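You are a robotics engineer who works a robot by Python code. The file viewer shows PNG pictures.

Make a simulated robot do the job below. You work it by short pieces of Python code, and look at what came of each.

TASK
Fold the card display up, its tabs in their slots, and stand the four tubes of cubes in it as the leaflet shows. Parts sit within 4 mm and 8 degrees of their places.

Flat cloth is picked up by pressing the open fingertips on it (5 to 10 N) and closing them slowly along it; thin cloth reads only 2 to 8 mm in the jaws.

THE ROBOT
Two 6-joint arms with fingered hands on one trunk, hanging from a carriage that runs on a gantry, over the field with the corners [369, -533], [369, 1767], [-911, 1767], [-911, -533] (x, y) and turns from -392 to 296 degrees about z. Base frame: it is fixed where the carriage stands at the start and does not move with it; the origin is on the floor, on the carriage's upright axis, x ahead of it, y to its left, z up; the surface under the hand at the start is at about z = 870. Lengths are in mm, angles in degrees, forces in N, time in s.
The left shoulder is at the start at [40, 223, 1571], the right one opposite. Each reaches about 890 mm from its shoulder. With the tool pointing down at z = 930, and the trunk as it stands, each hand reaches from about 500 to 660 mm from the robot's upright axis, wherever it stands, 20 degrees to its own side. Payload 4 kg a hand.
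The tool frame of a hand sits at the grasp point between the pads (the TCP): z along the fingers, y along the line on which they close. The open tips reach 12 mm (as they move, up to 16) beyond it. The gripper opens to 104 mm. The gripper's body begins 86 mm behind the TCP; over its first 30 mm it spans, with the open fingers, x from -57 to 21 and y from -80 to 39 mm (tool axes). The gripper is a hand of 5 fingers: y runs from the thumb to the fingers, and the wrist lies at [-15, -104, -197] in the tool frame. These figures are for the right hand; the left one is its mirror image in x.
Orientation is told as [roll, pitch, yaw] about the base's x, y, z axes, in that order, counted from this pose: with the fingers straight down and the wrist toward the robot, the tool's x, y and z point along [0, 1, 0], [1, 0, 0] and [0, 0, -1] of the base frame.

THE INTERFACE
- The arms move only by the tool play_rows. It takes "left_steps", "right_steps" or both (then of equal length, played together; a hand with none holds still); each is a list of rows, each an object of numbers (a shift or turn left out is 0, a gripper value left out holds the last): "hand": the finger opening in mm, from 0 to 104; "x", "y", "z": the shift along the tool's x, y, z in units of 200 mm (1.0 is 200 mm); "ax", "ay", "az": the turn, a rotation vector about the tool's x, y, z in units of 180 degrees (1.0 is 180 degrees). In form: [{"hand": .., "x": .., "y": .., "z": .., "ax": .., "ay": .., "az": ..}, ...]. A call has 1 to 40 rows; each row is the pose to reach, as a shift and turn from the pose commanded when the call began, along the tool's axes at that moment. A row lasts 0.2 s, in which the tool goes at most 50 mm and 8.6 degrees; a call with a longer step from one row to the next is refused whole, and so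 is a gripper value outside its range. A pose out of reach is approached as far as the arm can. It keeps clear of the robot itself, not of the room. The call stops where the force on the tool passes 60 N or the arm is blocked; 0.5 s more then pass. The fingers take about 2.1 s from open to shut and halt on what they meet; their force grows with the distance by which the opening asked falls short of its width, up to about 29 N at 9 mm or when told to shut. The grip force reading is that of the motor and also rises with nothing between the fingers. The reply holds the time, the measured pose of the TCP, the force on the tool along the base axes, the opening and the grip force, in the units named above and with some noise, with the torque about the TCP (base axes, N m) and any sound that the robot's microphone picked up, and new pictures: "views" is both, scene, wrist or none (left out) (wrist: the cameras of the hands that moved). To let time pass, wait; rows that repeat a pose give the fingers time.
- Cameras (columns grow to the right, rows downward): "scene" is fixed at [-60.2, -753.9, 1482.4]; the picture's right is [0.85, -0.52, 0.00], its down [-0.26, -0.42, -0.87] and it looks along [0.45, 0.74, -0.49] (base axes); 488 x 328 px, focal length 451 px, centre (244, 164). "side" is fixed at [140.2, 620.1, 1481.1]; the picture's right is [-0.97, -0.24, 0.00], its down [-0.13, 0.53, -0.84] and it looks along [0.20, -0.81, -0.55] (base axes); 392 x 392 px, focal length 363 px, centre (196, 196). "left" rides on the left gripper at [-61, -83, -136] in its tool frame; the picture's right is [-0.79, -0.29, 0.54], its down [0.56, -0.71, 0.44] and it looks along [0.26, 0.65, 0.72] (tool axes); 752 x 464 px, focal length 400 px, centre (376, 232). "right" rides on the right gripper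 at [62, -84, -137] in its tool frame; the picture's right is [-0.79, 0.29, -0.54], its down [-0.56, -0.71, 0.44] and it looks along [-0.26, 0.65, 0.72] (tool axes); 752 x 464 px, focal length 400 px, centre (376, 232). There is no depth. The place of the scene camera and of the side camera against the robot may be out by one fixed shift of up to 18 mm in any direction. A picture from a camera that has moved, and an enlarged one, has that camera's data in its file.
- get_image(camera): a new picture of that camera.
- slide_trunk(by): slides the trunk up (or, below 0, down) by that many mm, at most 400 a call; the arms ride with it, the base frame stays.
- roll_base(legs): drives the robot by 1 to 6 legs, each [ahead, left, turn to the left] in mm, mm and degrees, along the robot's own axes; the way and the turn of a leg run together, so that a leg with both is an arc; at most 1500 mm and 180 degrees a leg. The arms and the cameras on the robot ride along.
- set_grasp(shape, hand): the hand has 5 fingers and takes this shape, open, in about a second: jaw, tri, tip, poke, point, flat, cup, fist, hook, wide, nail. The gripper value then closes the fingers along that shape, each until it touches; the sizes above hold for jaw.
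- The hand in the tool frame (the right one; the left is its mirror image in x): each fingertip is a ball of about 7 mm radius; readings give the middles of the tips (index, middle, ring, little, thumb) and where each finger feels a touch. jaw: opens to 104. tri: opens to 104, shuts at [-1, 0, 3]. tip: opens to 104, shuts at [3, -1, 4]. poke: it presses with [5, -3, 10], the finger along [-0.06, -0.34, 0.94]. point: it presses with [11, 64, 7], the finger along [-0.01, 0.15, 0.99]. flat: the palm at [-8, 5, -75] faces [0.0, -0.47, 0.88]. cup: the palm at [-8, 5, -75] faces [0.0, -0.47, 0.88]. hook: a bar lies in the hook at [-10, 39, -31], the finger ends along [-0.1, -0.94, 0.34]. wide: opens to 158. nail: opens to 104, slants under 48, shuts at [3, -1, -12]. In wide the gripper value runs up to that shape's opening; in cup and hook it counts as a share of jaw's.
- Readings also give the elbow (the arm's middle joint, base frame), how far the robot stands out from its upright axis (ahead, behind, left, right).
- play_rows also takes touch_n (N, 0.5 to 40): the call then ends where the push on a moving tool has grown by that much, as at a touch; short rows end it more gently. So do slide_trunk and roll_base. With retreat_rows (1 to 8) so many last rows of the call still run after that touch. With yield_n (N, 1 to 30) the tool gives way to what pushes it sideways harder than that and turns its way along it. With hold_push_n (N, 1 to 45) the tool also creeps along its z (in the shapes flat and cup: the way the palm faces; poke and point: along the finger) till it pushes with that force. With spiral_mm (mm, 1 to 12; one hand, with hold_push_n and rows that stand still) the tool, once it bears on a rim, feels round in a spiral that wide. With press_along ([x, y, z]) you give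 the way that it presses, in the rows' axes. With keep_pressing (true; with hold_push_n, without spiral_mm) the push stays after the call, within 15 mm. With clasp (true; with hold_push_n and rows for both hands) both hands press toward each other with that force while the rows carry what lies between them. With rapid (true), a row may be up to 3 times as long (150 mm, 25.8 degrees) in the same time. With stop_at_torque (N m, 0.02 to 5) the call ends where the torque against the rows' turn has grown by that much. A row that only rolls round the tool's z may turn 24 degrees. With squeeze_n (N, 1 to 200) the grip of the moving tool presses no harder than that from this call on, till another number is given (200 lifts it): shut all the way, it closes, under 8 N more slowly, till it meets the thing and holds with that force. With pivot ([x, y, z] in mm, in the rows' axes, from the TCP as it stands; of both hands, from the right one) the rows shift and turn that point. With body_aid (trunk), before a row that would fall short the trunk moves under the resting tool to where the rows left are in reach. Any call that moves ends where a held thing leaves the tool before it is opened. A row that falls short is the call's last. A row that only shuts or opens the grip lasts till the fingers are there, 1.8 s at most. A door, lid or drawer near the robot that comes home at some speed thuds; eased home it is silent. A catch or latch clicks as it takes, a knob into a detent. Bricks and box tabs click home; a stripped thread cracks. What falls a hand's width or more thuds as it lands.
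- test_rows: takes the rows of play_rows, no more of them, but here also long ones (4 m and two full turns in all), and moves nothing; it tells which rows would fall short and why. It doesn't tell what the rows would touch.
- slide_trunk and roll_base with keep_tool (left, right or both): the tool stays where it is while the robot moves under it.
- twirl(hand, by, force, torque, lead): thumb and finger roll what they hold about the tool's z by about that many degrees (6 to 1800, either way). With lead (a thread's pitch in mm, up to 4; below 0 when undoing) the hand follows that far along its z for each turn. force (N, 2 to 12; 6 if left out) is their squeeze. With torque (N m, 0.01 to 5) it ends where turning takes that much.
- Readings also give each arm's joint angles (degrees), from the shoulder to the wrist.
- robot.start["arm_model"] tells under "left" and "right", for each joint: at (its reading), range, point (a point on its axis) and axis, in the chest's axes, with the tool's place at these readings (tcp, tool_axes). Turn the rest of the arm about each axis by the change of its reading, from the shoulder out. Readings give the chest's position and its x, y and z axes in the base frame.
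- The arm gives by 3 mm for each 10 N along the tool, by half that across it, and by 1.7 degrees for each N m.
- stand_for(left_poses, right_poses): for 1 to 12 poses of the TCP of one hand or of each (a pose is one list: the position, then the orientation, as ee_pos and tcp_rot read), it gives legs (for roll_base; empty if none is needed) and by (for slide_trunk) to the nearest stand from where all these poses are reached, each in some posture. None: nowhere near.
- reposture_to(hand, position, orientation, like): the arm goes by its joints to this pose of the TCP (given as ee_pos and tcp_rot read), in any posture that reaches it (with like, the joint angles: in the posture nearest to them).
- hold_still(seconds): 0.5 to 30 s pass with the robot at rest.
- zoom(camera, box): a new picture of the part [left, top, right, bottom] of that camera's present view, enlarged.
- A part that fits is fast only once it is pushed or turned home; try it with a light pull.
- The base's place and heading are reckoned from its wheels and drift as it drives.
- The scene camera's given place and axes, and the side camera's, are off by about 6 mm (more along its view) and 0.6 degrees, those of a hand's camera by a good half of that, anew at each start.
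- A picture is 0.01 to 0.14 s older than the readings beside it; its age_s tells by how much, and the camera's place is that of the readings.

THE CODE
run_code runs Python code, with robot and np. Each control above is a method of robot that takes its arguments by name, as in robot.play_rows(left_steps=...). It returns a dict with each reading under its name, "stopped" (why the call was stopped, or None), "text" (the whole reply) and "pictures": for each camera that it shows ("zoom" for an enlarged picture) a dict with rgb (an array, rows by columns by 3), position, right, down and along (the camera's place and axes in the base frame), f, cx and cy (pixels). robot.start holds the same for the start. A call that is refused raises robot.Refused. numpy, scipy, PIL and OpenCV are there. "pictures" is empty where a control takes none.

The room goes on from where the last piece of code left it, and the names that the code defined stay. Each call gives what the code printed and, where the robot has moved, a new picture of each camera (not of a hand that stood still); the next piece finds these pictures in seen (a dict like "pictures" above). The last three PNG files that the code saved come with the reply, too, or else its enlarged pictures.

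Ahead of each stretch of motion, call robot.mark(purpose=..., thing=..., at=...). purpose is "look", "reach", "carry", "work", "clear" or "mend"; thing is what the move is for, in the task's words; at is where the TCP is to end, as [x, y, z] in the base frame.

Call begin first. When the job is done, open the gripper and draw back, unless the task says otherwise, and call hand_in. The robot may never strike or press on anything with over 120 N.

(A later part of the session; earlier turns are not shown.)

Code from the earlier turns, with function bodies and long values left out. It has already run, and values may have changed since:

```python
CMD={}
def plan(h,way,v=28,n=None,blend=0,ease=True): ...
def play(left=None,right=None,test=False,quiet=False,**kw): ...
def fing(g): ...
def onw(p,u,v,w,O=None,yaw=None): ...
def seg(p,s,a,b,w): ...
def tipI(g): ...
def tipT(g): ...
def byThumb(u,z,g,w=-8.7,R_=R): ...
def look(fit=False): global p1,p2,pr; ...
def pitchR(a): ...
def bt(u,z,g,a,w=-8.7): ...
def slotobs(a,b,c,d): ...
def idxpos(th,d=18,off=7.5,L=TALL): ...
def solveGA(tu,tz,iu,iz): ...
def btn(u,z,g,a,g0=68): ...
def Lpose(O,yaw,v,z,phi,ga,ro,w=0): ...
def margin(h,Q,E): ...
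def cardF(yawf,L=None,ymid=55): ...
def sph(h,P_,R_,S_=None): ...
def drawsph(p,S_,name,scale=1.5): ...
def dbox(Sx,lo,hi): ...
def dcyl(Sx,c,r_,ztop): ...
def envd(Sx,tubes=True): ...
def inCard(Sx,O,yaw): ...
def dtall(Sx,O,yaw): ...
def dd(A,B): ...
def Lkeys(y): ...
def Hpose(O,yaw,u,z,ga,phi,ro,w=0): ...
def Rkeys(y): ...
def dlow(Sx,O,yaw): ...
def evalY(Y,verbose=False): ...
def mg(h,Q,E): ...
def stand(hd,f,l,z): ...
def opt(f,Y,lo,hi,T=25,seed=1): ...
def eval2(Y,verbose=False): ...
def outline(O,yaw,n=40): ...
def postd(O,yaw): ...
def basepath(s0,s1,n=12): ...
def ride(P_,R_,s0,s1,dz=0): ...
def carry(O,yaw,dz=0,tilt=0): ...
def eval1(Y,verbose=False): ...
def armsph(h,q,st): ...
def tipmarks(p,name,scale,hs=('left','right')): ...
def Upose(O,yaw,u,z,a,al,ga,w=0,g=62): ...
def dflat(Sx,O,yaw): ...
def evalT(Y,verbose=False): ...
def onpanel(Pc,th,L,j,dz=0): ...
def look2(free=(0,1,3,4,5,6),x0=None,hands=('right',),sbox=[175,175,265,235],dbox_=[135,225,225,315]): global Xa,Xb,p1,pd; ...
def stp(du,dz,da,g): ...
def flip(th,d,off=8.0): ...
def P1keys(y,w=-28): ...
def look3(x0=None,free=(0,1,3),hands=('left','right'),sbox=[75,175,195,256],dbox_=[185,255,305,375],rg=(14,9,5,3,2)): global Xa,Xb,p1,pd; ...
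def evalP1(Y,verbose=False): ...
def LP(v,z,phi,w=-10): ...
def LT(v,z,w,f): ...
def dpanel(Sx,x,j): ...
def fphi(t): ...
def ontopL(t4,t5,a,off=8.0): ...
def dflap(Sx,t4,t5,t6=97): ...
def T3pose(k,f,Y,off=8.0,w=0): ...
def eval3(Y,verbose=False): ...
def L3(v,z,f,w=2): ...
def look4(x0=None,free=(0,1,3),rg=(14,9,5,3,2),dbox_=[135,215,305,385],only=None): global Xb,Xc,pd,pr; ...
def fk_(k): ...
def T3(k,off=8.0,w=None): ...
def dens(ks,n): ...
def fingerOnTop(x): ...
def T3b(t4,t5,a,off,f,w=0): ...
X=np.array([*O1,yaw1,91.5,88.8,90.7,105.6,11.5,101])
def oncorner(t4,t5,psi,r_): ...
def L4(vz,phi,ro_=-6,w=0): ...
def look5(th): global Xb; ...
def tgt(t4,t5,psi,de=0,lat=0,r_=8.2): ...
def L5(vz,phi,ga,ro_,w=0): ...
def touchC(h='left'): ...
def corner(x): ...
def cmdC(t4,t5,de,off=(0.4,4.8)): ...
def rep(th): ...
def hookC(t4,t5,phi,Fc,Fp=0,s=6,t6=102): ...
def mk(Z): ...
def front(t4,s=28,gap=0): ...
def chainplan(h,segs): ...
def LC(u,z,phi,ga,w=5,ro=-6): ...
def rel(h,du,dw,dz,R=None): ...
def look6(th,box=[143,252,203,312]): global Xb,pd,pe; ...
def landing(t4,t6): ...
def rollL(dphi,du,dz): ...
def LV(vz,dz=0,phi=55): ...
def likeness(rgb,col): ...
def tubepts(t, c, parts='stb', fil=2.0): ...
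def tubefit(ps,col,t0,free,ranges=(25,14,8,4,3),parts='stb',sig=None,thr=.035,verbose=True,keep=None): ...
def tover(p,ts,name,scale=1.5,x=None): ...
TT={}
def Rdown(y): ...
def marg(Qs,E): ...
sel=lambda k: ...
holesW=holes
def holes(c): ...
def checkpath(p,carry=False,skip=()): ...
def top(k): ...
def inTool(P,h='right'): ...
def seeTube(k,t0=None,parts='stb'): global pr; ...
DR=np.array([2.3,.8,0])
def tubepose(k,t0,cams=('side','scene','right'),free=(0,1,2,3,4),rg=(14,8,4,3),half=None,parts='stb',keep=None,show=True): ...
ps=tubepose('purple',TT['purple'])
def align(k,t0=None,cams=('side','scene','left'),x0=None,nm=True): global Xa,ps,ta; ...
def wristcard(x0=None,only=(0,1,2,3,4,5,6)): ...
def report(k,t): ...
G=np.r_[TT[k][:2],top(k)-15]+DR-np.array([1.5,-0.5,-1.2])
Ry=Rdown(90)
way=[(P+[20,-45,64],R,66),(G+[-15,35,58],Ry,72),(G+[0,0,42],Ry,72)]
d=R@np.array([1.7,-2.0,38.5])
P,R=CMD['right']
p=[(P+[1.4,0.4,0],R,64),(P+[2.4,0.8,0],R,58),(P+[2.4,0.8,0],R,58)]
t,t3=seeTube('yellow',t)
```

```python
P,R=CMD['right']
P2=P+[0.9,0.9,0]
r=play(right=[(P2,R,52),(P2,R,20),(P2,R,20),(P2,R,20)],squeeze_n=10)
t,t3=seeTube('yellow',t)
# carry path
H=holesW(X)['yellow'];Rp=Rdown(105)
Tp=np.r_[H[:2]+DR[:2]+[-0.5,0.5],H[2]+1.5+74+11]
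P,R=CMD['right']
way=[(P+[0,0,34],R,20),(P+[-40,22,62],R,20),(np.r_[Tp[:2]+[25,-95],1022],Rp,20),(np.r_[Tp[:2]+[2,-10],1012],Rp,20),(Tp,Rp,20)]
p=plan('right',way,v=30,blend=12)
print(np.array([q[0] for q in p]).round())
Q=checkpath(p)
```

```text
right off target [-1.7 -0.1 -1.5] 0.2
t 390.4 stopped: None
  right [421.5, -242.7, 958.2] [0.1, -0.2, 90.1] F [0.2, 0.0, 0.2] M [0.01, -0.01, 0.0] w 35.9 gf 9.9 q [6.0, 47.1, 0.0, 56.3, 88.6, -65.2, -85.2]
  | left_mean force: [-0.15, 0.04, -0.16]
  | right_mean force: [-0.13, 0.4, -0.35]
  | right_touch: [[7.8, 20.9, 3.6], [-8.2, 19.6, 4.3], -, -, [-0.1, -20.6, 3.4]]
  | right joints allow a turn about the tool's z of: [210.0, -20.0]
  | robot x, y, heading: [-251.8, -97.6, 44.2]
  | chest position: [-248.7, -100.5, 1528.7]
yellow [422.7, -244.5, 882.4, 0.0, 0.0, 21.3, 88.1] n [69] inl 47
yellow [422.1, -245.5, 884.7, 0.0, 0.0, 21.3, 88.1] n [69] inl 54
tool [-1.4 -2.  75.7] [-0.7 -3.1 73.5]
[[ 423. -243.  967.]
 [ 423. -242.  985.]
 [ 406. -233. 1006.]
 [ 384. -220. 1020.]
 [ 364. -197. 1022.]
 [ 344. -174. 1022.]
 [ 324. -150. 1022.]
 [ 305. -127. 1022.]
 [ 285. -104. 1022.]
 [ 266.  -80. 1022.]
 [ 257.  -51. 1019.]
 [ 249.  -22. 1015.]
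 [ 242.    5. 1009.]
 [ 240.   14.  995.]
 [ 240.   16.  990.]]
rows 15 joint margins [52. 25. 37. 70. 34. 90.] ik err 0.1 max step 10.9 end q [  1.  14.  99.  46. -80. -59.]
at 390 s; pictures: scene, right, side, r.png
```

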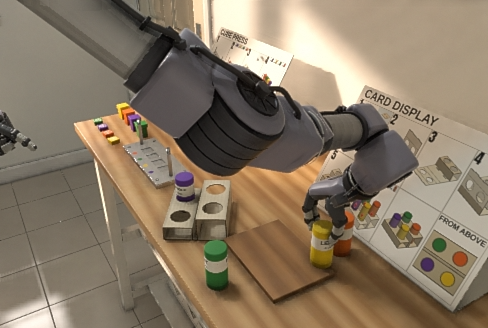

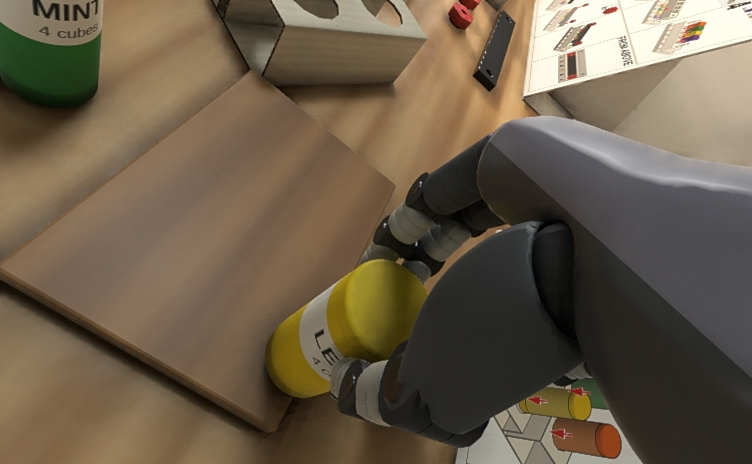

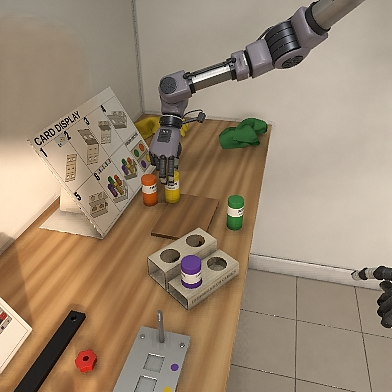

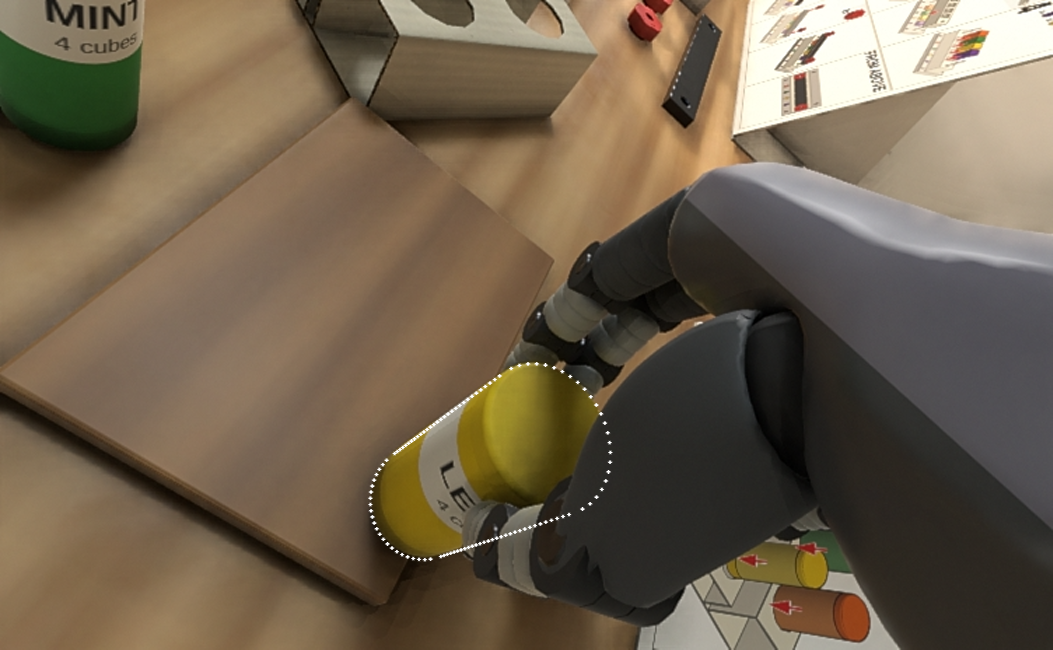

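```python
robot.mark(purpose='carry',thing='yellow tube',at=[round(Tp[0]),round(Tp[1]),948])
r=play(right=p+[p[-1]])
k='yellow'
t0=align(k); pw=wristcard(); t=tubefit(ps+[pw],k,t0,[0,1,2,3,4],ranges=(14,8,4,3),thr=.06); e=report(k,t)
```

```text
right off target [ 1.1 -1.1 -2.2] 0.5
t 394.0 stopped: None
  right [240.6, 14.8, 987.7] [0.4, 0.0, 104.7] F [0.2, 0.3, -0.5] M [-0.01, 0.04, -0.02] w 35.7 gf 10.1 q [0.8, 14.7, 0.0, 98.6, 46.5, -79.3, -58.4]
  | right_touch: [[5.3, 20.3, 3.9], [-7.9, 19.5, 4.1], -, -, [-0.5, -21.0, 3.0]]
  | right joints allow a turn about the tool's z of: [90.0, -60.0]
  | robot x, y, heading: [-251.8, -97.6, 44.2]
  | chest position: [-248.7, -100.5, 1528.7]
side card shift [ 0.1 -0.2]
scene card shift [-0.4  0.3]
left card shift [ 1.  -1.2]
fit [348.2, -13.2, 872.0, 146.1, 91.7, 89.0, 89.5, 91.4, 88.2, 91.6] n 182 inl 163
yellow [238.9, 14.0, 913.0, 0.4, 0.1, 21.3, 88.1] n [66, 77, 78, 66] inl 234
  bottom - hole [ 1.2 -0.7] in card u,w [-1.4 -0.1] gap 8.1 tilt [0.4 0.1]
at 394 s; pictures: scene, right, side, 670_zoom.png, 672_zoom.png, 674_zoom.png
```

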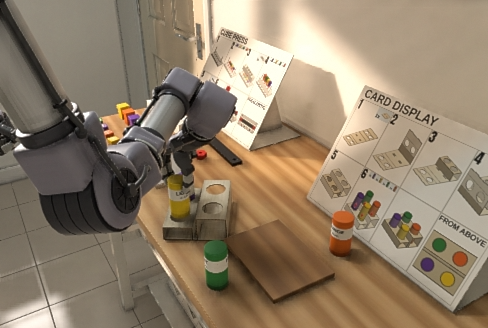

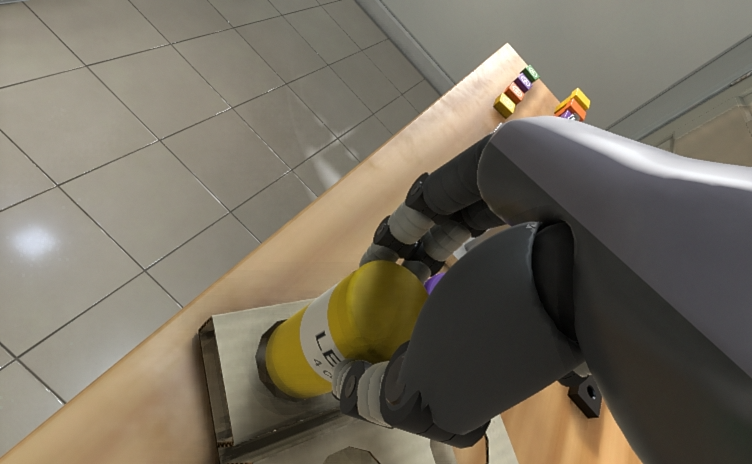

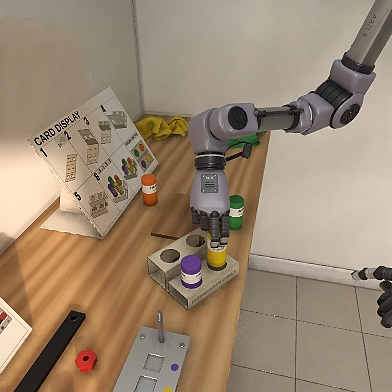

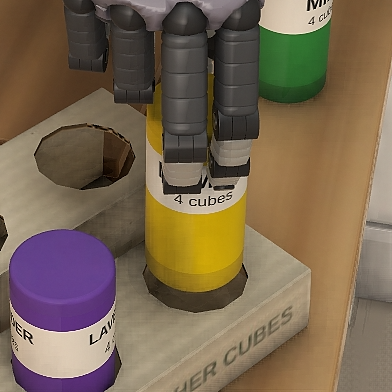

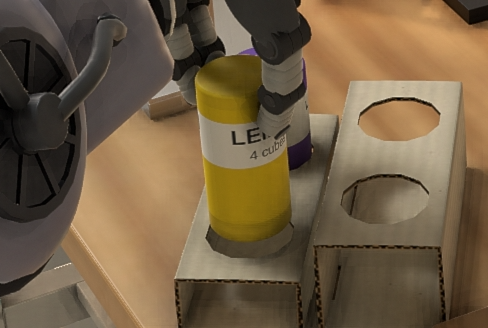

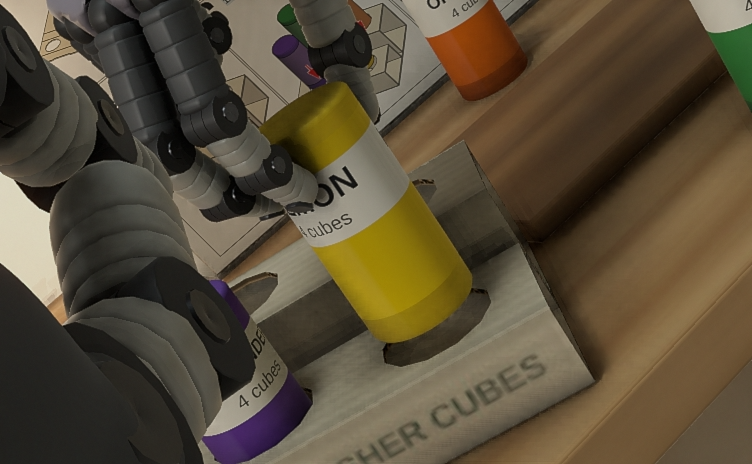

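```python
P,R=CMD['right']
p=[(P+[-0.3,0.2,-3],R,20),(P+[-0.6,0.3,-6.5],R,20),(P+[-0.6,0.3,-9],R,20)]
r=play(right=p,touch_n=2.0)
t0=align(k); pw=wristcard(); t=tubefit(ps+[pw],k,t0,[0,1,2,3,4],ranges=(14,8,4,3),thr=.06); e=report(k,t)
```

```text
right off target [-0.2 -2.4 -1.7] 0.5
t 394.9 stopped: None
  right [238.7, 13.8, 979.2] [0.4, -0.1, 104.7] F [-0.3, 0.0, -0.6] M [0.04, 0.01, 0.01] w 35.7 gf 10.1 q [0.8, 14.2, 0.0, 97.2, 46.2, -78.4, -59.4]
  | right_touch: [[5.7, 20.4, 3.4], [-8.1, 20.2, 3.5], -, -, [-0.9, -21.2, 3.2]]
  | right joints allow a turn about the tool's z of: [90.0, -60.0]
  | robot x, y, heading: [-251.8, -97.6, 44.2]
  | chest position: [-248.7, -100.5, 1528.7]
side card shift [ 0.1 -0.1]
scene card shift [-0.4  0.3]
left card shift [ 0.9 -1. ]
fit [347.7, -12.5, 872.8, 146.1, 91.7, 89.0, 89.5, 91.4, 88.2, 91.6] n 177 inl 160
yellow [237.9, 14.3, 904.8, 0.4, 0.2, 21.3, 88.1] n [66, 80, 78, 66] inl 239
  bottom - hole [ 0.1 -0.4] in card u,w [-0.3  0.3] gap -0.1 tilt [0.4 0.2]
at 395 s; pictures: scene, right, side, 679_zoom.png, 681_zoom.png, 683_zoom.png
```

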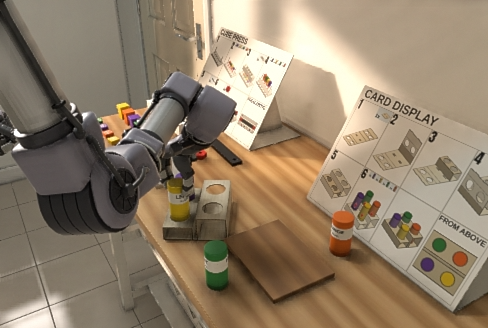

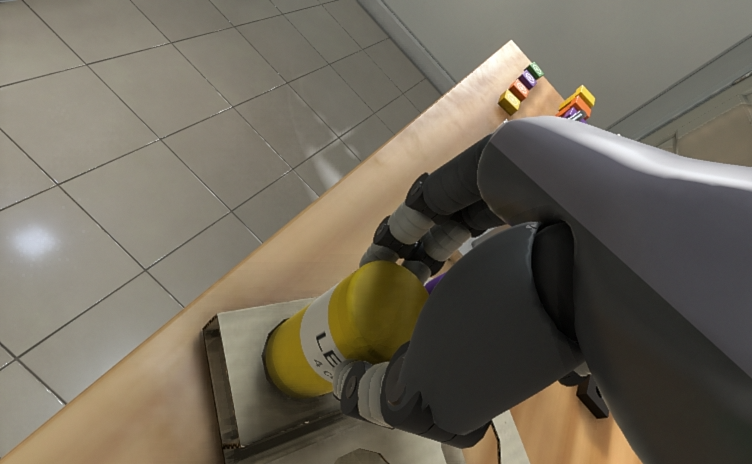

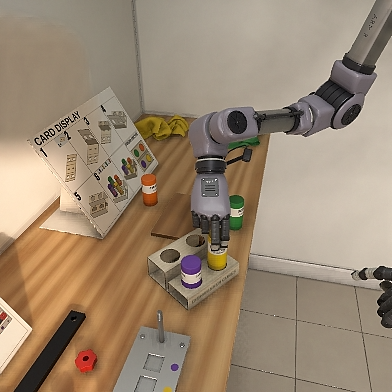

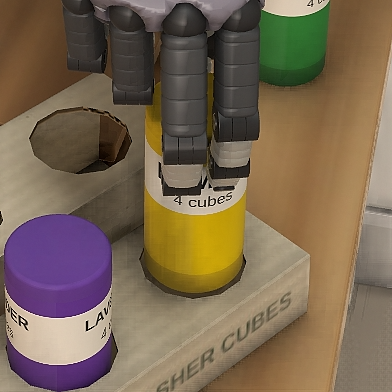

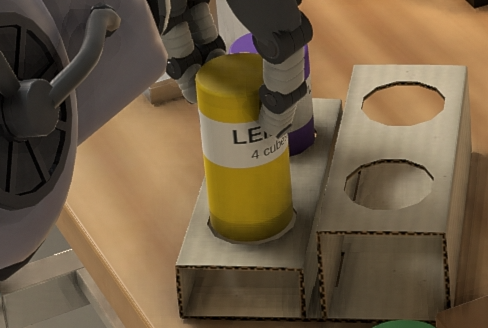

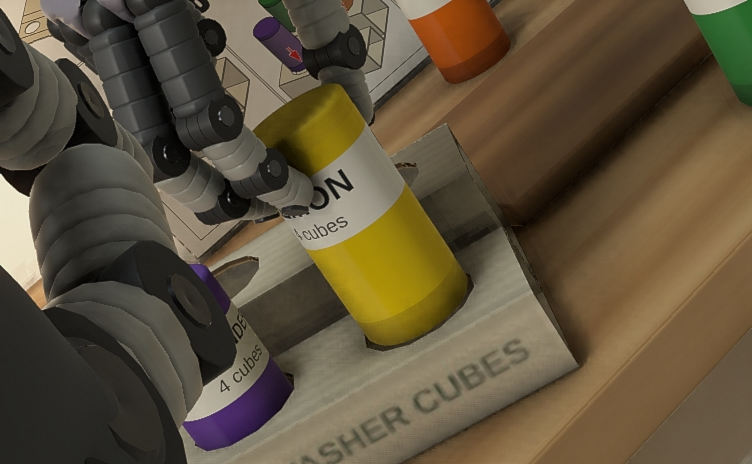

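```python
P,R=CMD['right']
zs=[3,6,10,14,18,22,26,29,31,32.5,34]
p=[(P+[0.1*min(z/10,1),0,-z],R,20) for z in zs]
r=play(right=p,touch_n=2.5)
t0=align(k); t=tubefit(ps,k,t0,[0,1,2,3,4],ranges=(8,4,3),thr=.06); e=report(k,t)
```

```text
right off target [-0.1 -0.6  1.4] 0.5
t 397.8 stopped: stopped in row 11 (right hand): the force on the tool changed by as much as was asked; the commanded pose now lies on the row's line, as far along as the tool got
  right [238.9, 15.6, 948.3] [0.4, 0.0, 104.7] F [0.1, -0.7, 0.3] M [0.01, -0.02, -0.01] w 34.5 gf 10.0 q [1.7, 13.0, 0.0, 90.9, 45.9, -74.8, -63.7]
  | right_touch: [[7.0, 20.7, 4.3], [-8.2, 19.8, 3.8], -, -, [-1.3, -21.1, 2.6]]
  | right joints allow a turn about the tool's z of: [100.0, -110.0]
  | robot x, y, heading: [-251.8, -97.6, 44.2]
  | chest position: [-248.7, -100.5, 1528.7]
  | stopped in row 11 (right hand): the force on the tool changed by as much as was asked; the commanded pose now lies on the row's line, as far along as the tool got
side card shift [ 0.2 -0.1]
scene card shift [-0.4  0.3]
left card shift [ 1.  -1.1]
yellow [238.3, 15.3, 872.9, 0.0, -0.6, 21.3, 88.1] n [30, 60, 36] inl 96
  bottom - hole [0.5 0.7] in card u,w [-0.  -0.9] gap -32.0 tilt [ 0.  -0.6]
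at 398 s; pictures: scene, right, side, 688_zoom.png, 690_zoom.png, 692_zoom.png
```

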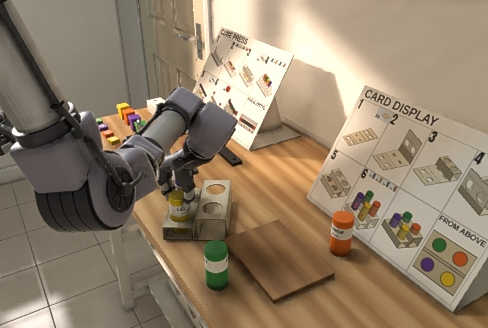

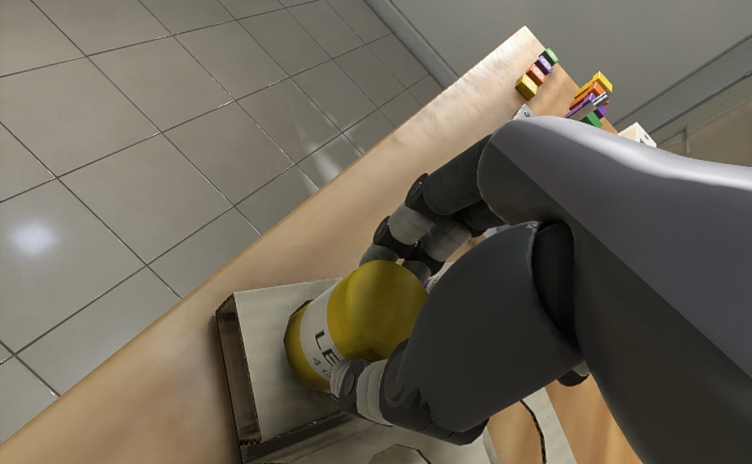

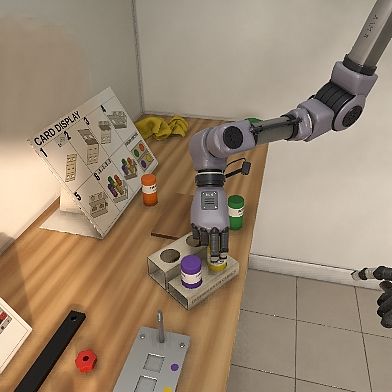

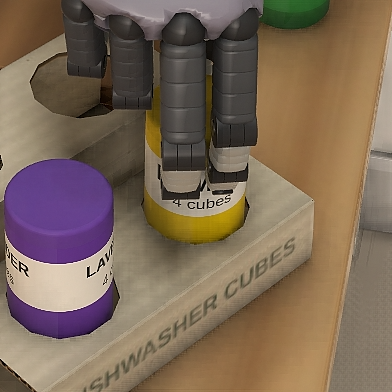

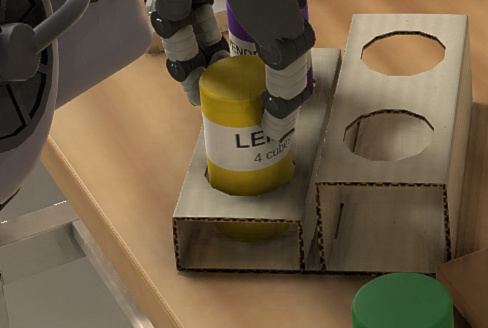

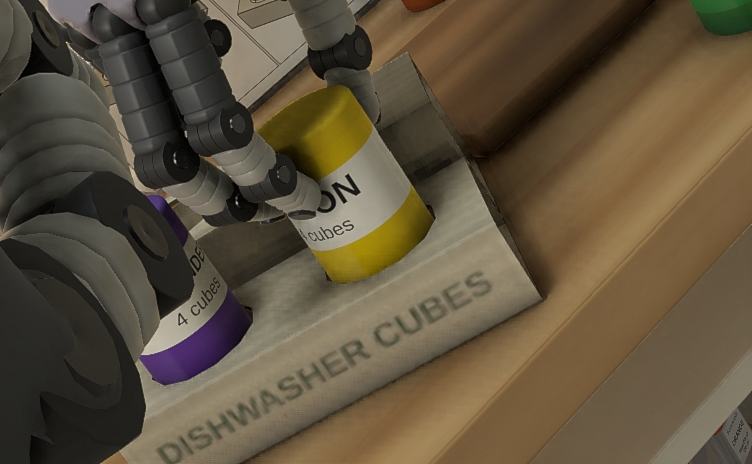

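```python
P,R=CMD['right']
k='green'
G=np.r_[TT[k][:2],top(k)-15]+DR-np.array([0.5,-1.5,-2])
H=holesW(X)['green'];Rp=Rdown(100)
Tp=np.r_[H[:2]+DR[:2]+[-1,0.5],H[2]+1.5+75+11]
for yw in (105,110,115,120,125):
    Ry=Rdown(yw)
    segs=[([(P+[0,0,44],R,62)],dict(v=22)),([(P+[0,-35,52],R,66),(G+[0,35,50],Ry,72),(G+[0,0,42],Ry,72)],dict(v=30,blend=12)),([(G,Ry,72)],dict(v=14)),
      ([(G+[0,0,40],Ry,20),(np.r_[G[:2]+[35,35],1026],Ry,20),(np.r_[Tp[:2]+[-12,-70],1028],Rp,20),(Tp+[0,-4,10],Rp,20),(Tp,Rp,20)],dict(v=30,blend=12))]
    p=chainplan('right',segs);print(yw,end=' ');Q=checkpath(p)
    if yw==115: print(np.c_[np.array([q[0] for q in p]),Q].round())
```

```text
105 rows 31 joint margins [ 37.  24.  33.  87.  35. 104.] ik err 0.2 max step 6.5 end q [ 17.  18.  82.  49. -79. -59.]
110 rows 31 joint margins [39. 24. 35. 85. 35. 99.] ik err 0.2 max step 5.9 end q [ 17.  18.  82.  49. -79. -59.]
115 rows 31 joint margins [41. 24. 36. 84. 35. 94.] ik err 0.2 max step 5.6 end q [ 17.  18.  82.  49. -79. -59.]
[[ 239.   16.  955.    2.   13.   92.   45.  -76.  -63.    0.    1.]
 [ 239.   16.  971.    1.   13.   96.   46.  -78.  -61.    0.    3.]
 [ 239.   16.  987.    1.   14.   99.   46.  -80.  -59.    0.    3.]
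 [ 239.   16.  992.    1.   14.   99.   46.  -80.  -58.    0.    1.]
 [ 239.    9.  994.    0.   15.  100.   47.  -80.  -57.    0.    1.]
 [ 239.   -8.  998.   -2.   18.  103.   50.  -79.  -57.    0.    3.]
 [ 237.  -37. 1000.   -6.   24.  105.   55.  -78.  -57.    0.    5.]
 [ 234.  -66.  998.   -9.   29.  107.   60.  -75.  -59.    0.    5.]
 [ 231.  -95.  997.  -13.   34.  108.   66.  -72.  -62.    0.    5.]
 [ 228. -124.  996.  -17.   40.  108.   71.  -69.  -65.    0.    6.]
 [ 227. -151.  992.  -21.   45.  108.   76.  -64.  -69.    0.    5.]
 [ 227. -168.  988.  -24.   48.  107.   79.  -62.  -70.    0.    3.]
 [ 227. -173.  987.  -25.   49.  107.   80.  -61.  -71.    0.    1.]
 [ 227. -173.  983.  -24.   48.  106.   80.  -61.  -72.    0.    1.]
 [ 227. -173.  973.  -23.   46.  104.   79.  -62.  -73.    0.    2.]
 [ 227. -173.  958.  -22.   43.  101.   77.  -63.  -76.    0.    3.]
 [ 227. -173.  948.  -21.   41.   99.   77.  -64.  -77.    0.    2.]
 [ 227. -173.  945.  -20.   41.   99.   76.  -64.  -78.    0.    1.]
 [ 227. -173.  952.  -21.   42.  100.   77.  -64.  -77.    0.    1.]
 [ 227. -173.  970.  -23.   45.  104.   79.  -62.  -74.    0.    4.]
 [ 234. -166.  994.  -23.   49.  107.   80.  -62.  -70.    0.    4.]
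 [ 250. -150. 1013.  -19.   49.  107.   80.  -65.  -68.    0.    4.]
 [ 266. -131. 1026.  -14.   47.  106.   78.  -69.  -65.    0.    5.]
 [ 282. -107. 1027.   -9.   42.  104.   74.  -72.  -62.    0.    5.]
 [ 297.  -82. 1027.   -4.   38.  101.   69.  -75.  -59.    0.    5.]
 [ 313.  -57. 1028.    1.   33.   98.   64.  -76.  -57.    0.    5.]
 [ 328.  -32. 1028.    5.   29.   94.   59.  -77.  -55.    0.    5.]
 [ 335.   -4. 1026.   10.   25.   90.   55.  -79.  -56.    0.    5.]
 [ 340.   23. 1024.   14.   21.   86.   51.  -80.  -57.    0.    4.]
 [ 342.   37. 1019.   16.   19.   83.   49.  -80.  -58.    0.    3.]
 [ 342.   39. 1014.   17.   18.   82.   49.  -79.  -59.    0.    1.]]
120 rows 31 joint margins [44. 24. 37. 83. 35. 90.] ik err 0.2 max step 5.8 end q [ 17.  18.  82.  49. -79. -59.]
125 rows 31 joint margins [46. 24. 38. 83. 35. 86.] ik err 0.2 max step 6.1 end q [ 17.  18.  82.  49. -79. -59.]
at 398 s; pictures: none, as the robot has not moved
```

```python
P,R=CMD['right'];Ry=Rdown(108)
p=chainplan('right',[([(P+[0,0,44],R,62)],dict(v=22)),([(P+[0,-35,52],R,66),(G+[0,35,50],Ry,72),(G+[0,0,42],Ry,72)],dict(v=30,blend=12)),([(G,Ry,72)],dict(v=14))])
rt=play(right=p,test=True)
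if 'every row is in reach' in rt['text']:
    robot.mark(purpose='clear',thing='yellow tube',at=(P+[0,0,44]).round().tolist())
    r=play(right=[(P,R,62),(P+[0,0,6],R,62),(P+[0,0,24],R,62),(P+[0,0,44],R,62)])
    robot.mark(purpose='reach',thing='green tube',at=G.round().tolist())
    p=plan('right',[(P+[0,-35,52],R,66),(G+[0,35,50],Ry,72),(G+[0,0,42],Ry,72),(G+[0,0,34],Ry,72)],v=30,blend=10)
    r=play(right=p+[p[-1]])
    t,t3=seeTube('green',np.r_[TT['green'][:3]+DR,TT['green'][3:]])
```

```text
every row is in reach
right fingertips at the last pose, as now bent (base frame): [[212.0, -153.0, 940.0], [230.0, -148.0, 940.0], [254.0, -170.0, 1009.0], [270.0, -167.0, 1014.0], [236.0, -199.0, 941.0]]
right off target [ 1.2 -2.5  0.7] 0.1
t 400.1 stopped: None
  right [240.1, 13.1, 993.0] [0.3, 0.0, 104.7] F [0.2, 0.1, -0.1] M [-0.02, -0.01, -0.02] w 62.3 gf 0.0 q [0.5, 15.0, 0.0, 99.6, 46.6, -79.7, -57.7]
  | right joints allow a turn about the tool's z of: [90.0, -60.0]
  | robot x, y, heading: [-251.8, -97.6, 44.2]
  | chest position: [-248.7, -100.5, 1528.7]
right off target [-0.2 -0.6 -1.8] 0.3
t 402.5 stopped: None
  right [226.7, -173.8, 977.4] [-0.1, -0.3, 108.1] F [0.2, -0.6, 0.6] M [0.01, 0.01, 0.04] w 72.0 gf 0.1 q [-26.8, 48.1, 0.0, 106.7, 78.7, -54.7, -66.5]
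  | right joints allow a turn about the tool's z of: [200.0, -70.0]
  | robot x, y, heading: [-251.8, -97.6, 44.2]
  | chest position: [-248.6, -100.6, 1528.7]
green [228.0, -175.3, 870.6, 0.0, 0.0, 21.3, 88.1] n [94] inl 82
green [228.2, -174.6, 869.0, 0.0, 0.0, 21.3, 88.1] n [95] inl 86
tool [ -0.6  -2.3 106.8] [ -1.   -1.8 108.4]
at 402 s; pictures: scene, right, side, r.png
```

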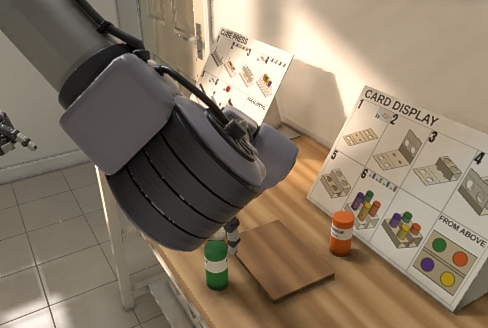

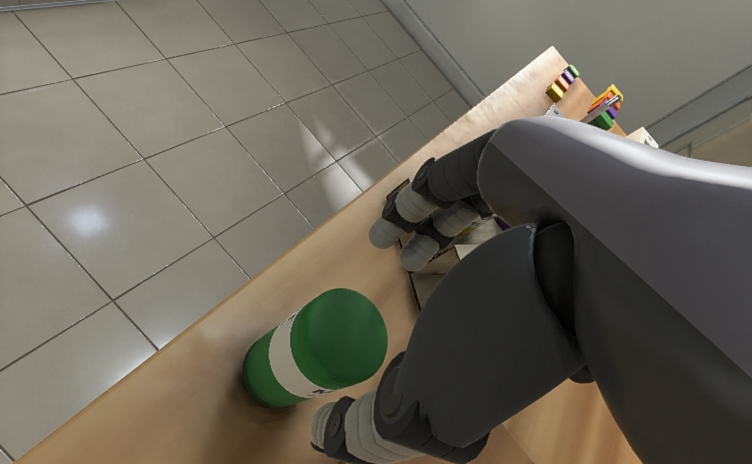

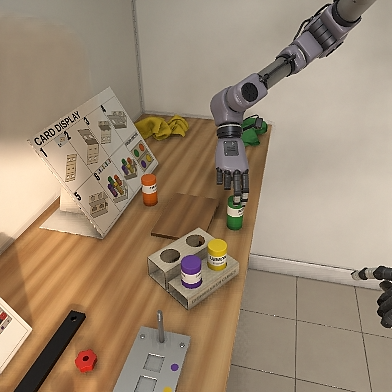

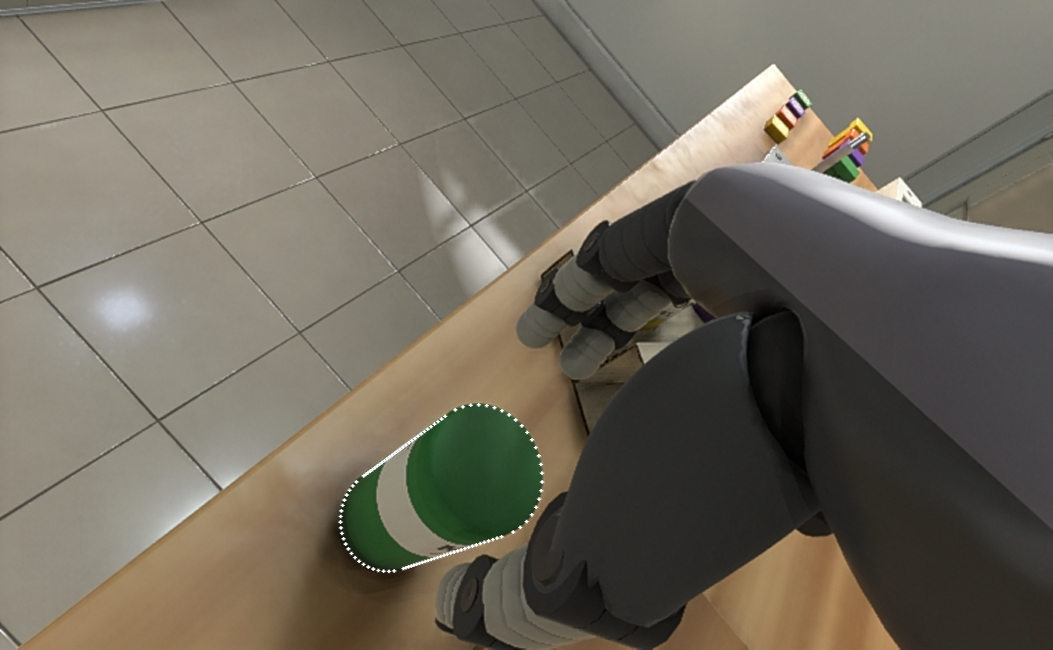

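```python
P,R=CMD['right']
d=R@np.array([0,-0.5,32.5])
p=plan('right',[(P+d*.5,R,72),(P+d,R,62)],v=12)
r=play(right=p+[p[-1]],touch_n=4)
t,t3=seeTube('green',t)
```

```text
right off target [ 1.4 -1.1 -0.9] 0.3
t 404.4 stopped: None
  right [228.4, -174.8, 945.8] [0.0, -0.3, 108.1] F [0.6, -0.3, 0.7] M [0.02, 0.0, 0.01] w 61.7 gf 0.1 q [-23.1, 42.1, 0.0, 100.2, 76.6, -57.7, -72.2]
  | right joints allow a turn about the tool's z of: [210.0, -70.0]
  | robot x, y, heading: [-251.8, -97.6, 44.2]
  | chest position: [-248.7, -100.5, 1528.7]
green [227.6, -175.5, 870.6, 0.0, 0.0, 21.3, 88.1] n [80] inl 60
green [227.8, -174.8, 868.7, 0.0, 0.0, 21.3, 88.1] n [82] inl 71
tool [ 1.  -0.8 75.2] [ 0.6 -0.2 77.1]
at 404 s; pictures: scene, right, side, r.png
```

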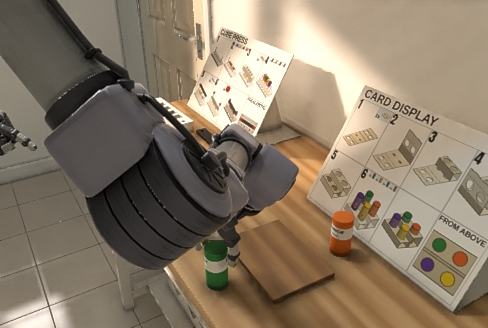

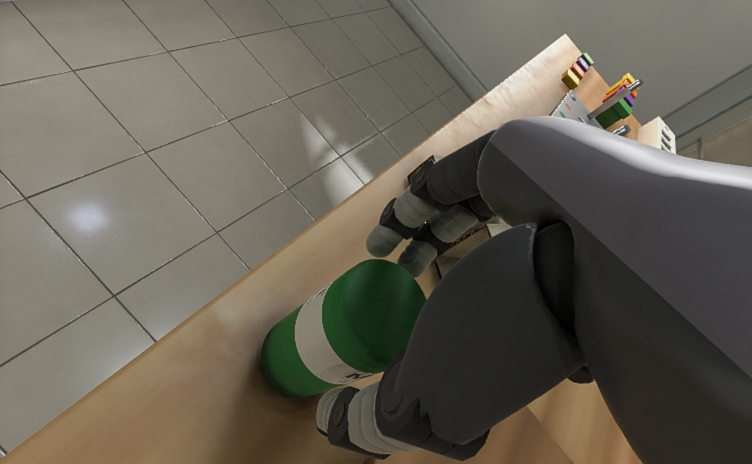

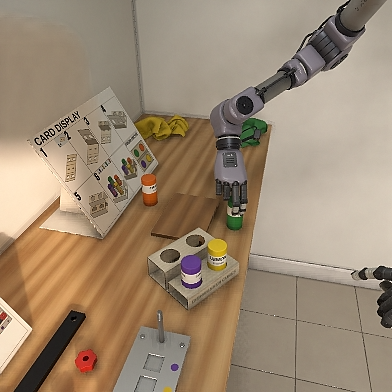

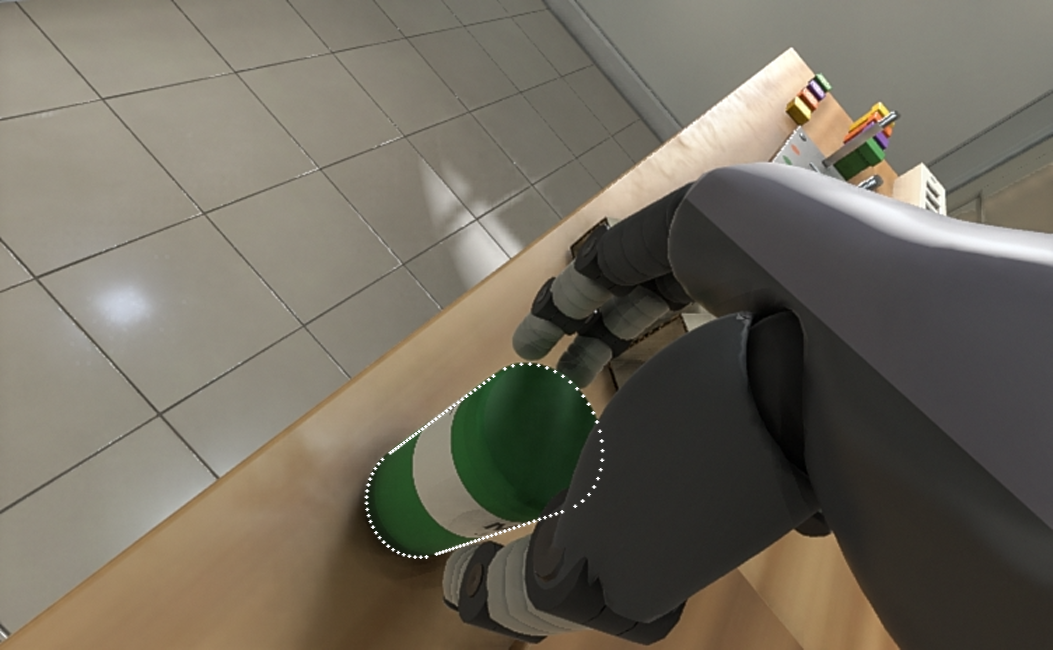

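```python
P,R=CMD['right']
P2=P+R@[0.7,0.2,0]
r=play(right=[(P2,R,54),(P2,R,20),(P2,R,20),(P2,R,20)],squeeze_n=10)
t,t3=seeTube('green',t)
P,R=CMD['right']
H=holesW(X)['green'];Rp=Rdown(100)
Tp=np.r_[H[:2]+DR[:2]+[-0.8,0.8],H[2]+1.5+76+11]
way=[(P+[0,0,36],R,20),(np.r_[P[:2]+[35,35],1026],R,20),(np.r_[Tp[:2]+[-8,-70],1030],Rp,20),(Tp+[0,-4,10],Rp,20),(Tp,Rp,20)]
p=plan('right',way,v=30,blend=12)
print(np.array([q[0] for q in p]).round())
Q=checkpath(p)
```

```text
right off target [ 0.5 -0.5 -1.3] 0.3
t 406.9 stopped: None
  right [226.8, -174.2, 945.4] [-0.1, -0.3, 108.1] F [-0.4, 1.0, 0.4] M [-0.01, 0.01, -0.01] w 35.7 gf 9.6 q [-23.3, 41.9, 0.0, 100.3, 76.3, -57.7, -72.1]
  | left_mean force: [-0.17, -0.12, 0.23]
  | right_mean force: [0.11, 0.3, -0.08]
  | right_touch: [[5.9, 19.5, 3.8], [-8.7, 19.2, 4.2], -, -, [0.7, -20.8, 2.7]]
  | right joints allow a turn about the tool's z of: [210.0, -70.0]
  | robot x, y, heading: [-251.8, -97.6, 44.2]
  | chest position: [-248.7, -100.5, 1528.7]
green [228.5, -174.1, 870.6, 0.0, 0.0, 21.3, 88.1] n [71] inl 60
green [228.4, -174.2, 870.8, 0.0, 0.0, 21.3, 88.1] n [71] inl 61
tool [-1.5 -0.8 74.8] [-1.4 -0.9 74.6]
[[ 226. -174.  953.]
 [ 226. -174.  971.]
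 [ 236. -164.  995.]
 [ 251. -149. 1014.]
 [ 267. -130. 1026.]
 [ 284. -106. 1027.]
 [ 300.  -81. 1028.]
 [ 316.  -57. 1029.]
 [ 332.  -32. 1030.]
 [ 337.   -4. 1028.]
 [ 340.   24. 1025.]
 [ 342.   37. 1020.]
 [ 342.   39. 1015.]]
rows 13 joint margins [ 40.  29.  35.  86.  35. 102.] ik err 0.1 max step 6.2 end q [ 17.  18.  82.  49. -79. -59.]
at 407 s; pictures: scene, right, side, r.png
```

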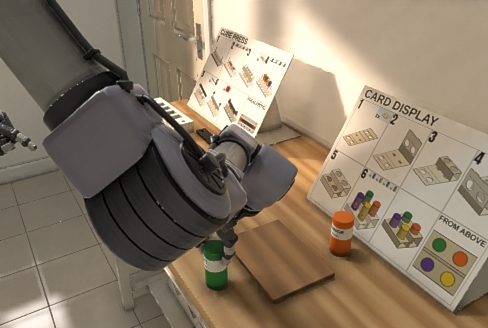

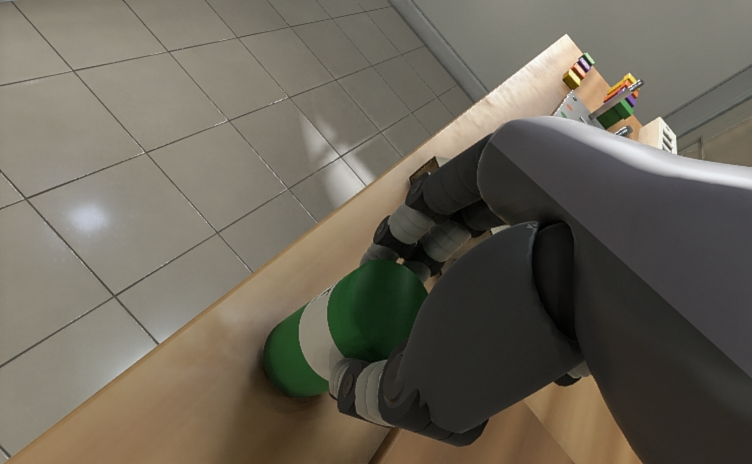

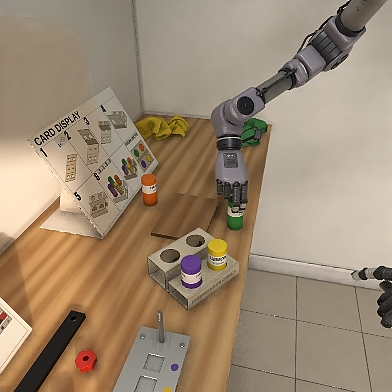

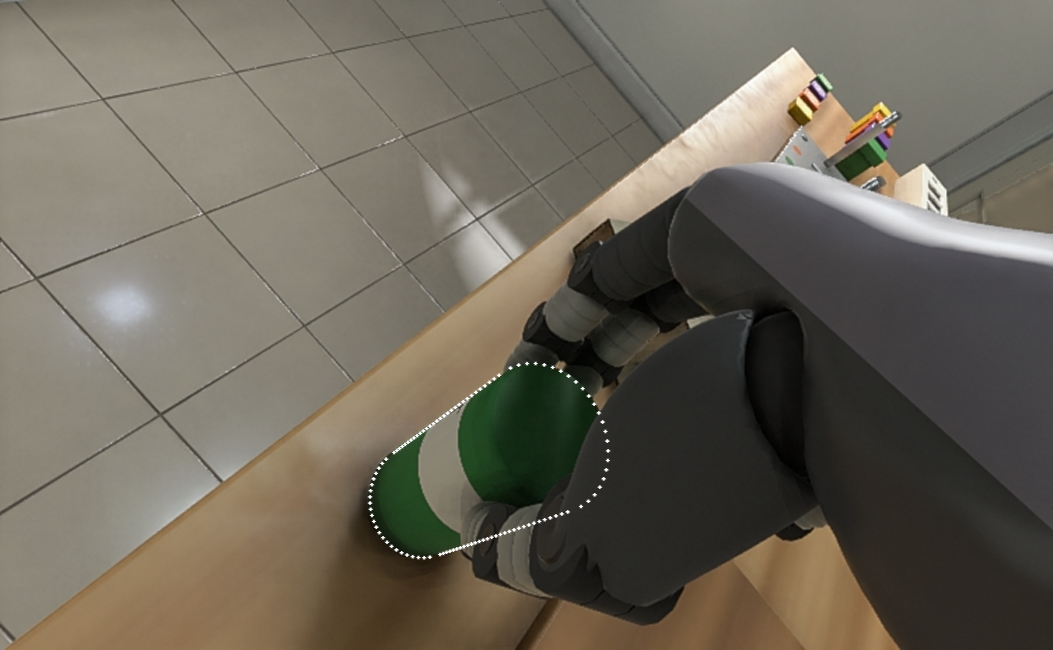

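```python
robot.mark(purpose='carry',thing='green tube',at=[round(Tp[0]),round(Tp[1]),948])
r=play(right=p+[p[-1]])
k='green'
t0=align(k); pw=wristcard(); t=tubefit(ps+[pw],k,t0,[0,1,2,3,4],ranges=(14,8,4,3),thr=.06); e=report(k,t)
```

```text
right off target [ 0.1  0.2 -0. ] 0.4
t 410.1 stopped: None
  right [341.9, 39.4, 1014.5] [-0.2, -0.3, 100.1] F [0.0, 1.1, -1.1] M [0.02, 0.0, -0.02] w 35.0 gf 9.9 q [16.4, 18.6, 0.0, 81.8, 49.7, -78.7, -59.1]
  | right_touch: [[5.9, 20.1, 4.8], [-9.5, 18.5, 4.4], -, -, [-0.2, -20.4, 3.8]]
  | right joints allow a turn about the tool's z of: [220.0, -70.0]
  | robot x, y, heading: [-251.8, -97.6, 44.2]
  | chest position: [-248.7, -100.5, 1528.7]
side card shift [ 0.3 -0.1]
scene card shift [-0.3  0.7]
left card shift [ 0.8 -1.2]
fit [348.3, -12.0, 871.8, 145.9, 91.7, 89.0, 89.5, 91.4, 88.2, 91.6] n 170 inl 142
green [341.4, 38.1, 939.8, 0.1, 0.2, 21.3, 88.1] n [76, 86, 39, 65] inl 211
  bottom - hole [1.  0.5] in card u,w [-0.6 -1. ] gap 12.3 tilt [0.1 0.2]
at 410 s; pictures: scene, right, side, 707_zoom.png, 709_zoom.png, 711_zoom.png
```

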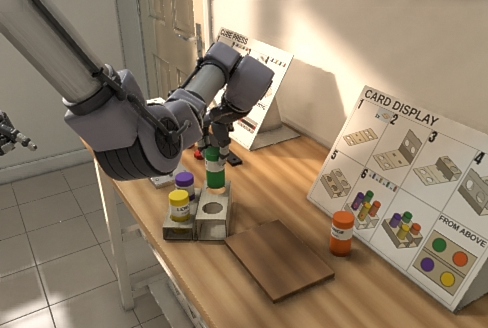

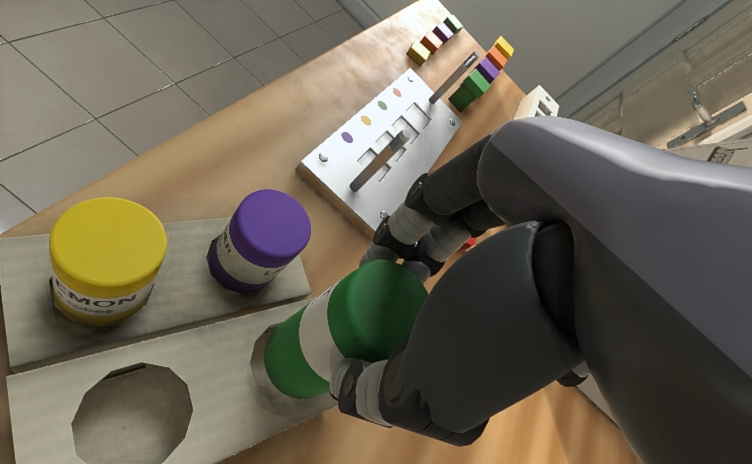

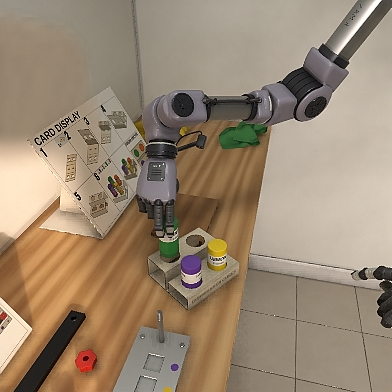

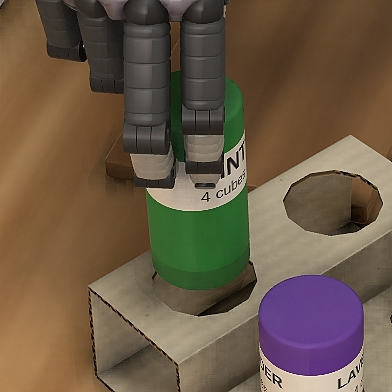

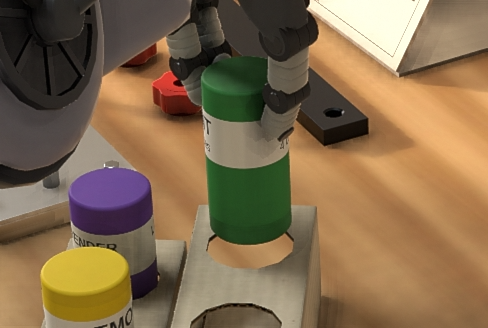

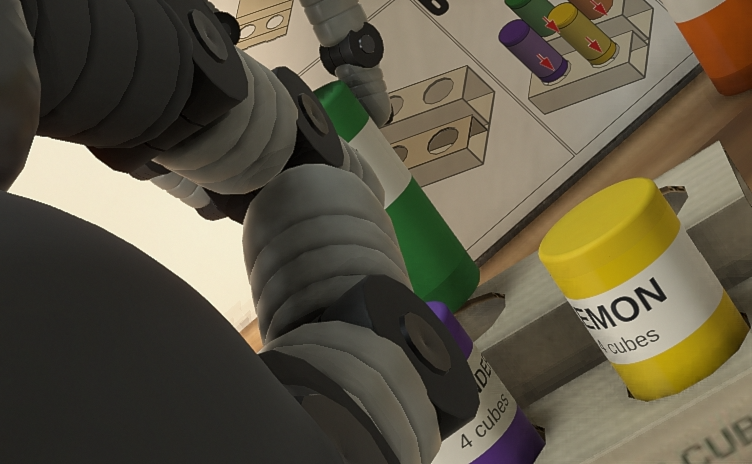

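```python
P,R=CMD['right']
p=[(P+[-0.4,-0.1,-4],R,20),(P+[-0.8,-0.2,-8],R,20),(P+[-0.8,-0.2,-11],R,20),(P+[-0.8,-0.2,-12.5],R,20)]
r=play(right=p,touch_n=2.0)
t0=align(k); pw=wristcard(); t=tubefit(ps+[pw],k,t0,[0,1,2,3,4],ranges=(14,8,4,3),thr=.06); e=report(k,t)
```

```text
right off target [-0.5 -0.3  0.7] 0.4
t 411.4 stopped: None
  right [340.5, 38.7, 1002.7] [-0.2, -0.3, 100.1] F [-0.3, -0.5, -0.5] M [0.02, 0.03, 0.01] w 35.0 gf 10.4 q [16.3, 18.1, 0.0, 79.9, 49.5, -77.3, -60.6]
  | right_touch: [[6.6, 19.7, 4.3], [-9.2, 19.2, 4.5], -, -, [-0.3, -20.7, 3.2]]
  | right joints allow a turn about the tool's z of: [210.0, -70.0]
  | robot x, y, heading: [-251.8, -97.6, 44.2]
  | chest position: [-248.8, -100.6, 1528.7]
side card shift [ 0.3 -0.2]
scene card shift [0.  0.9]
left card shift [ 0.9 -1.1]
fit [347.3, -12.0, 872.9, 146.1, 91.7, 89.0, 89.5, 91.4, 88.2, 91.6] n 182 inl 143
green [339.8, 37.1, 927.3, 0.1, 0.2, 21.3, 88.1] n [73, 85, 41, 65] inl 184
  bottom - hole [-0.5 -0.5] in card u,w [0.2 0.7] gap -0.2 tilt [0.1 0.2]
at 411 s; pictures: scene, right, side, 716_zoom.png, 718_zoom.png, 720_zoom.png
```

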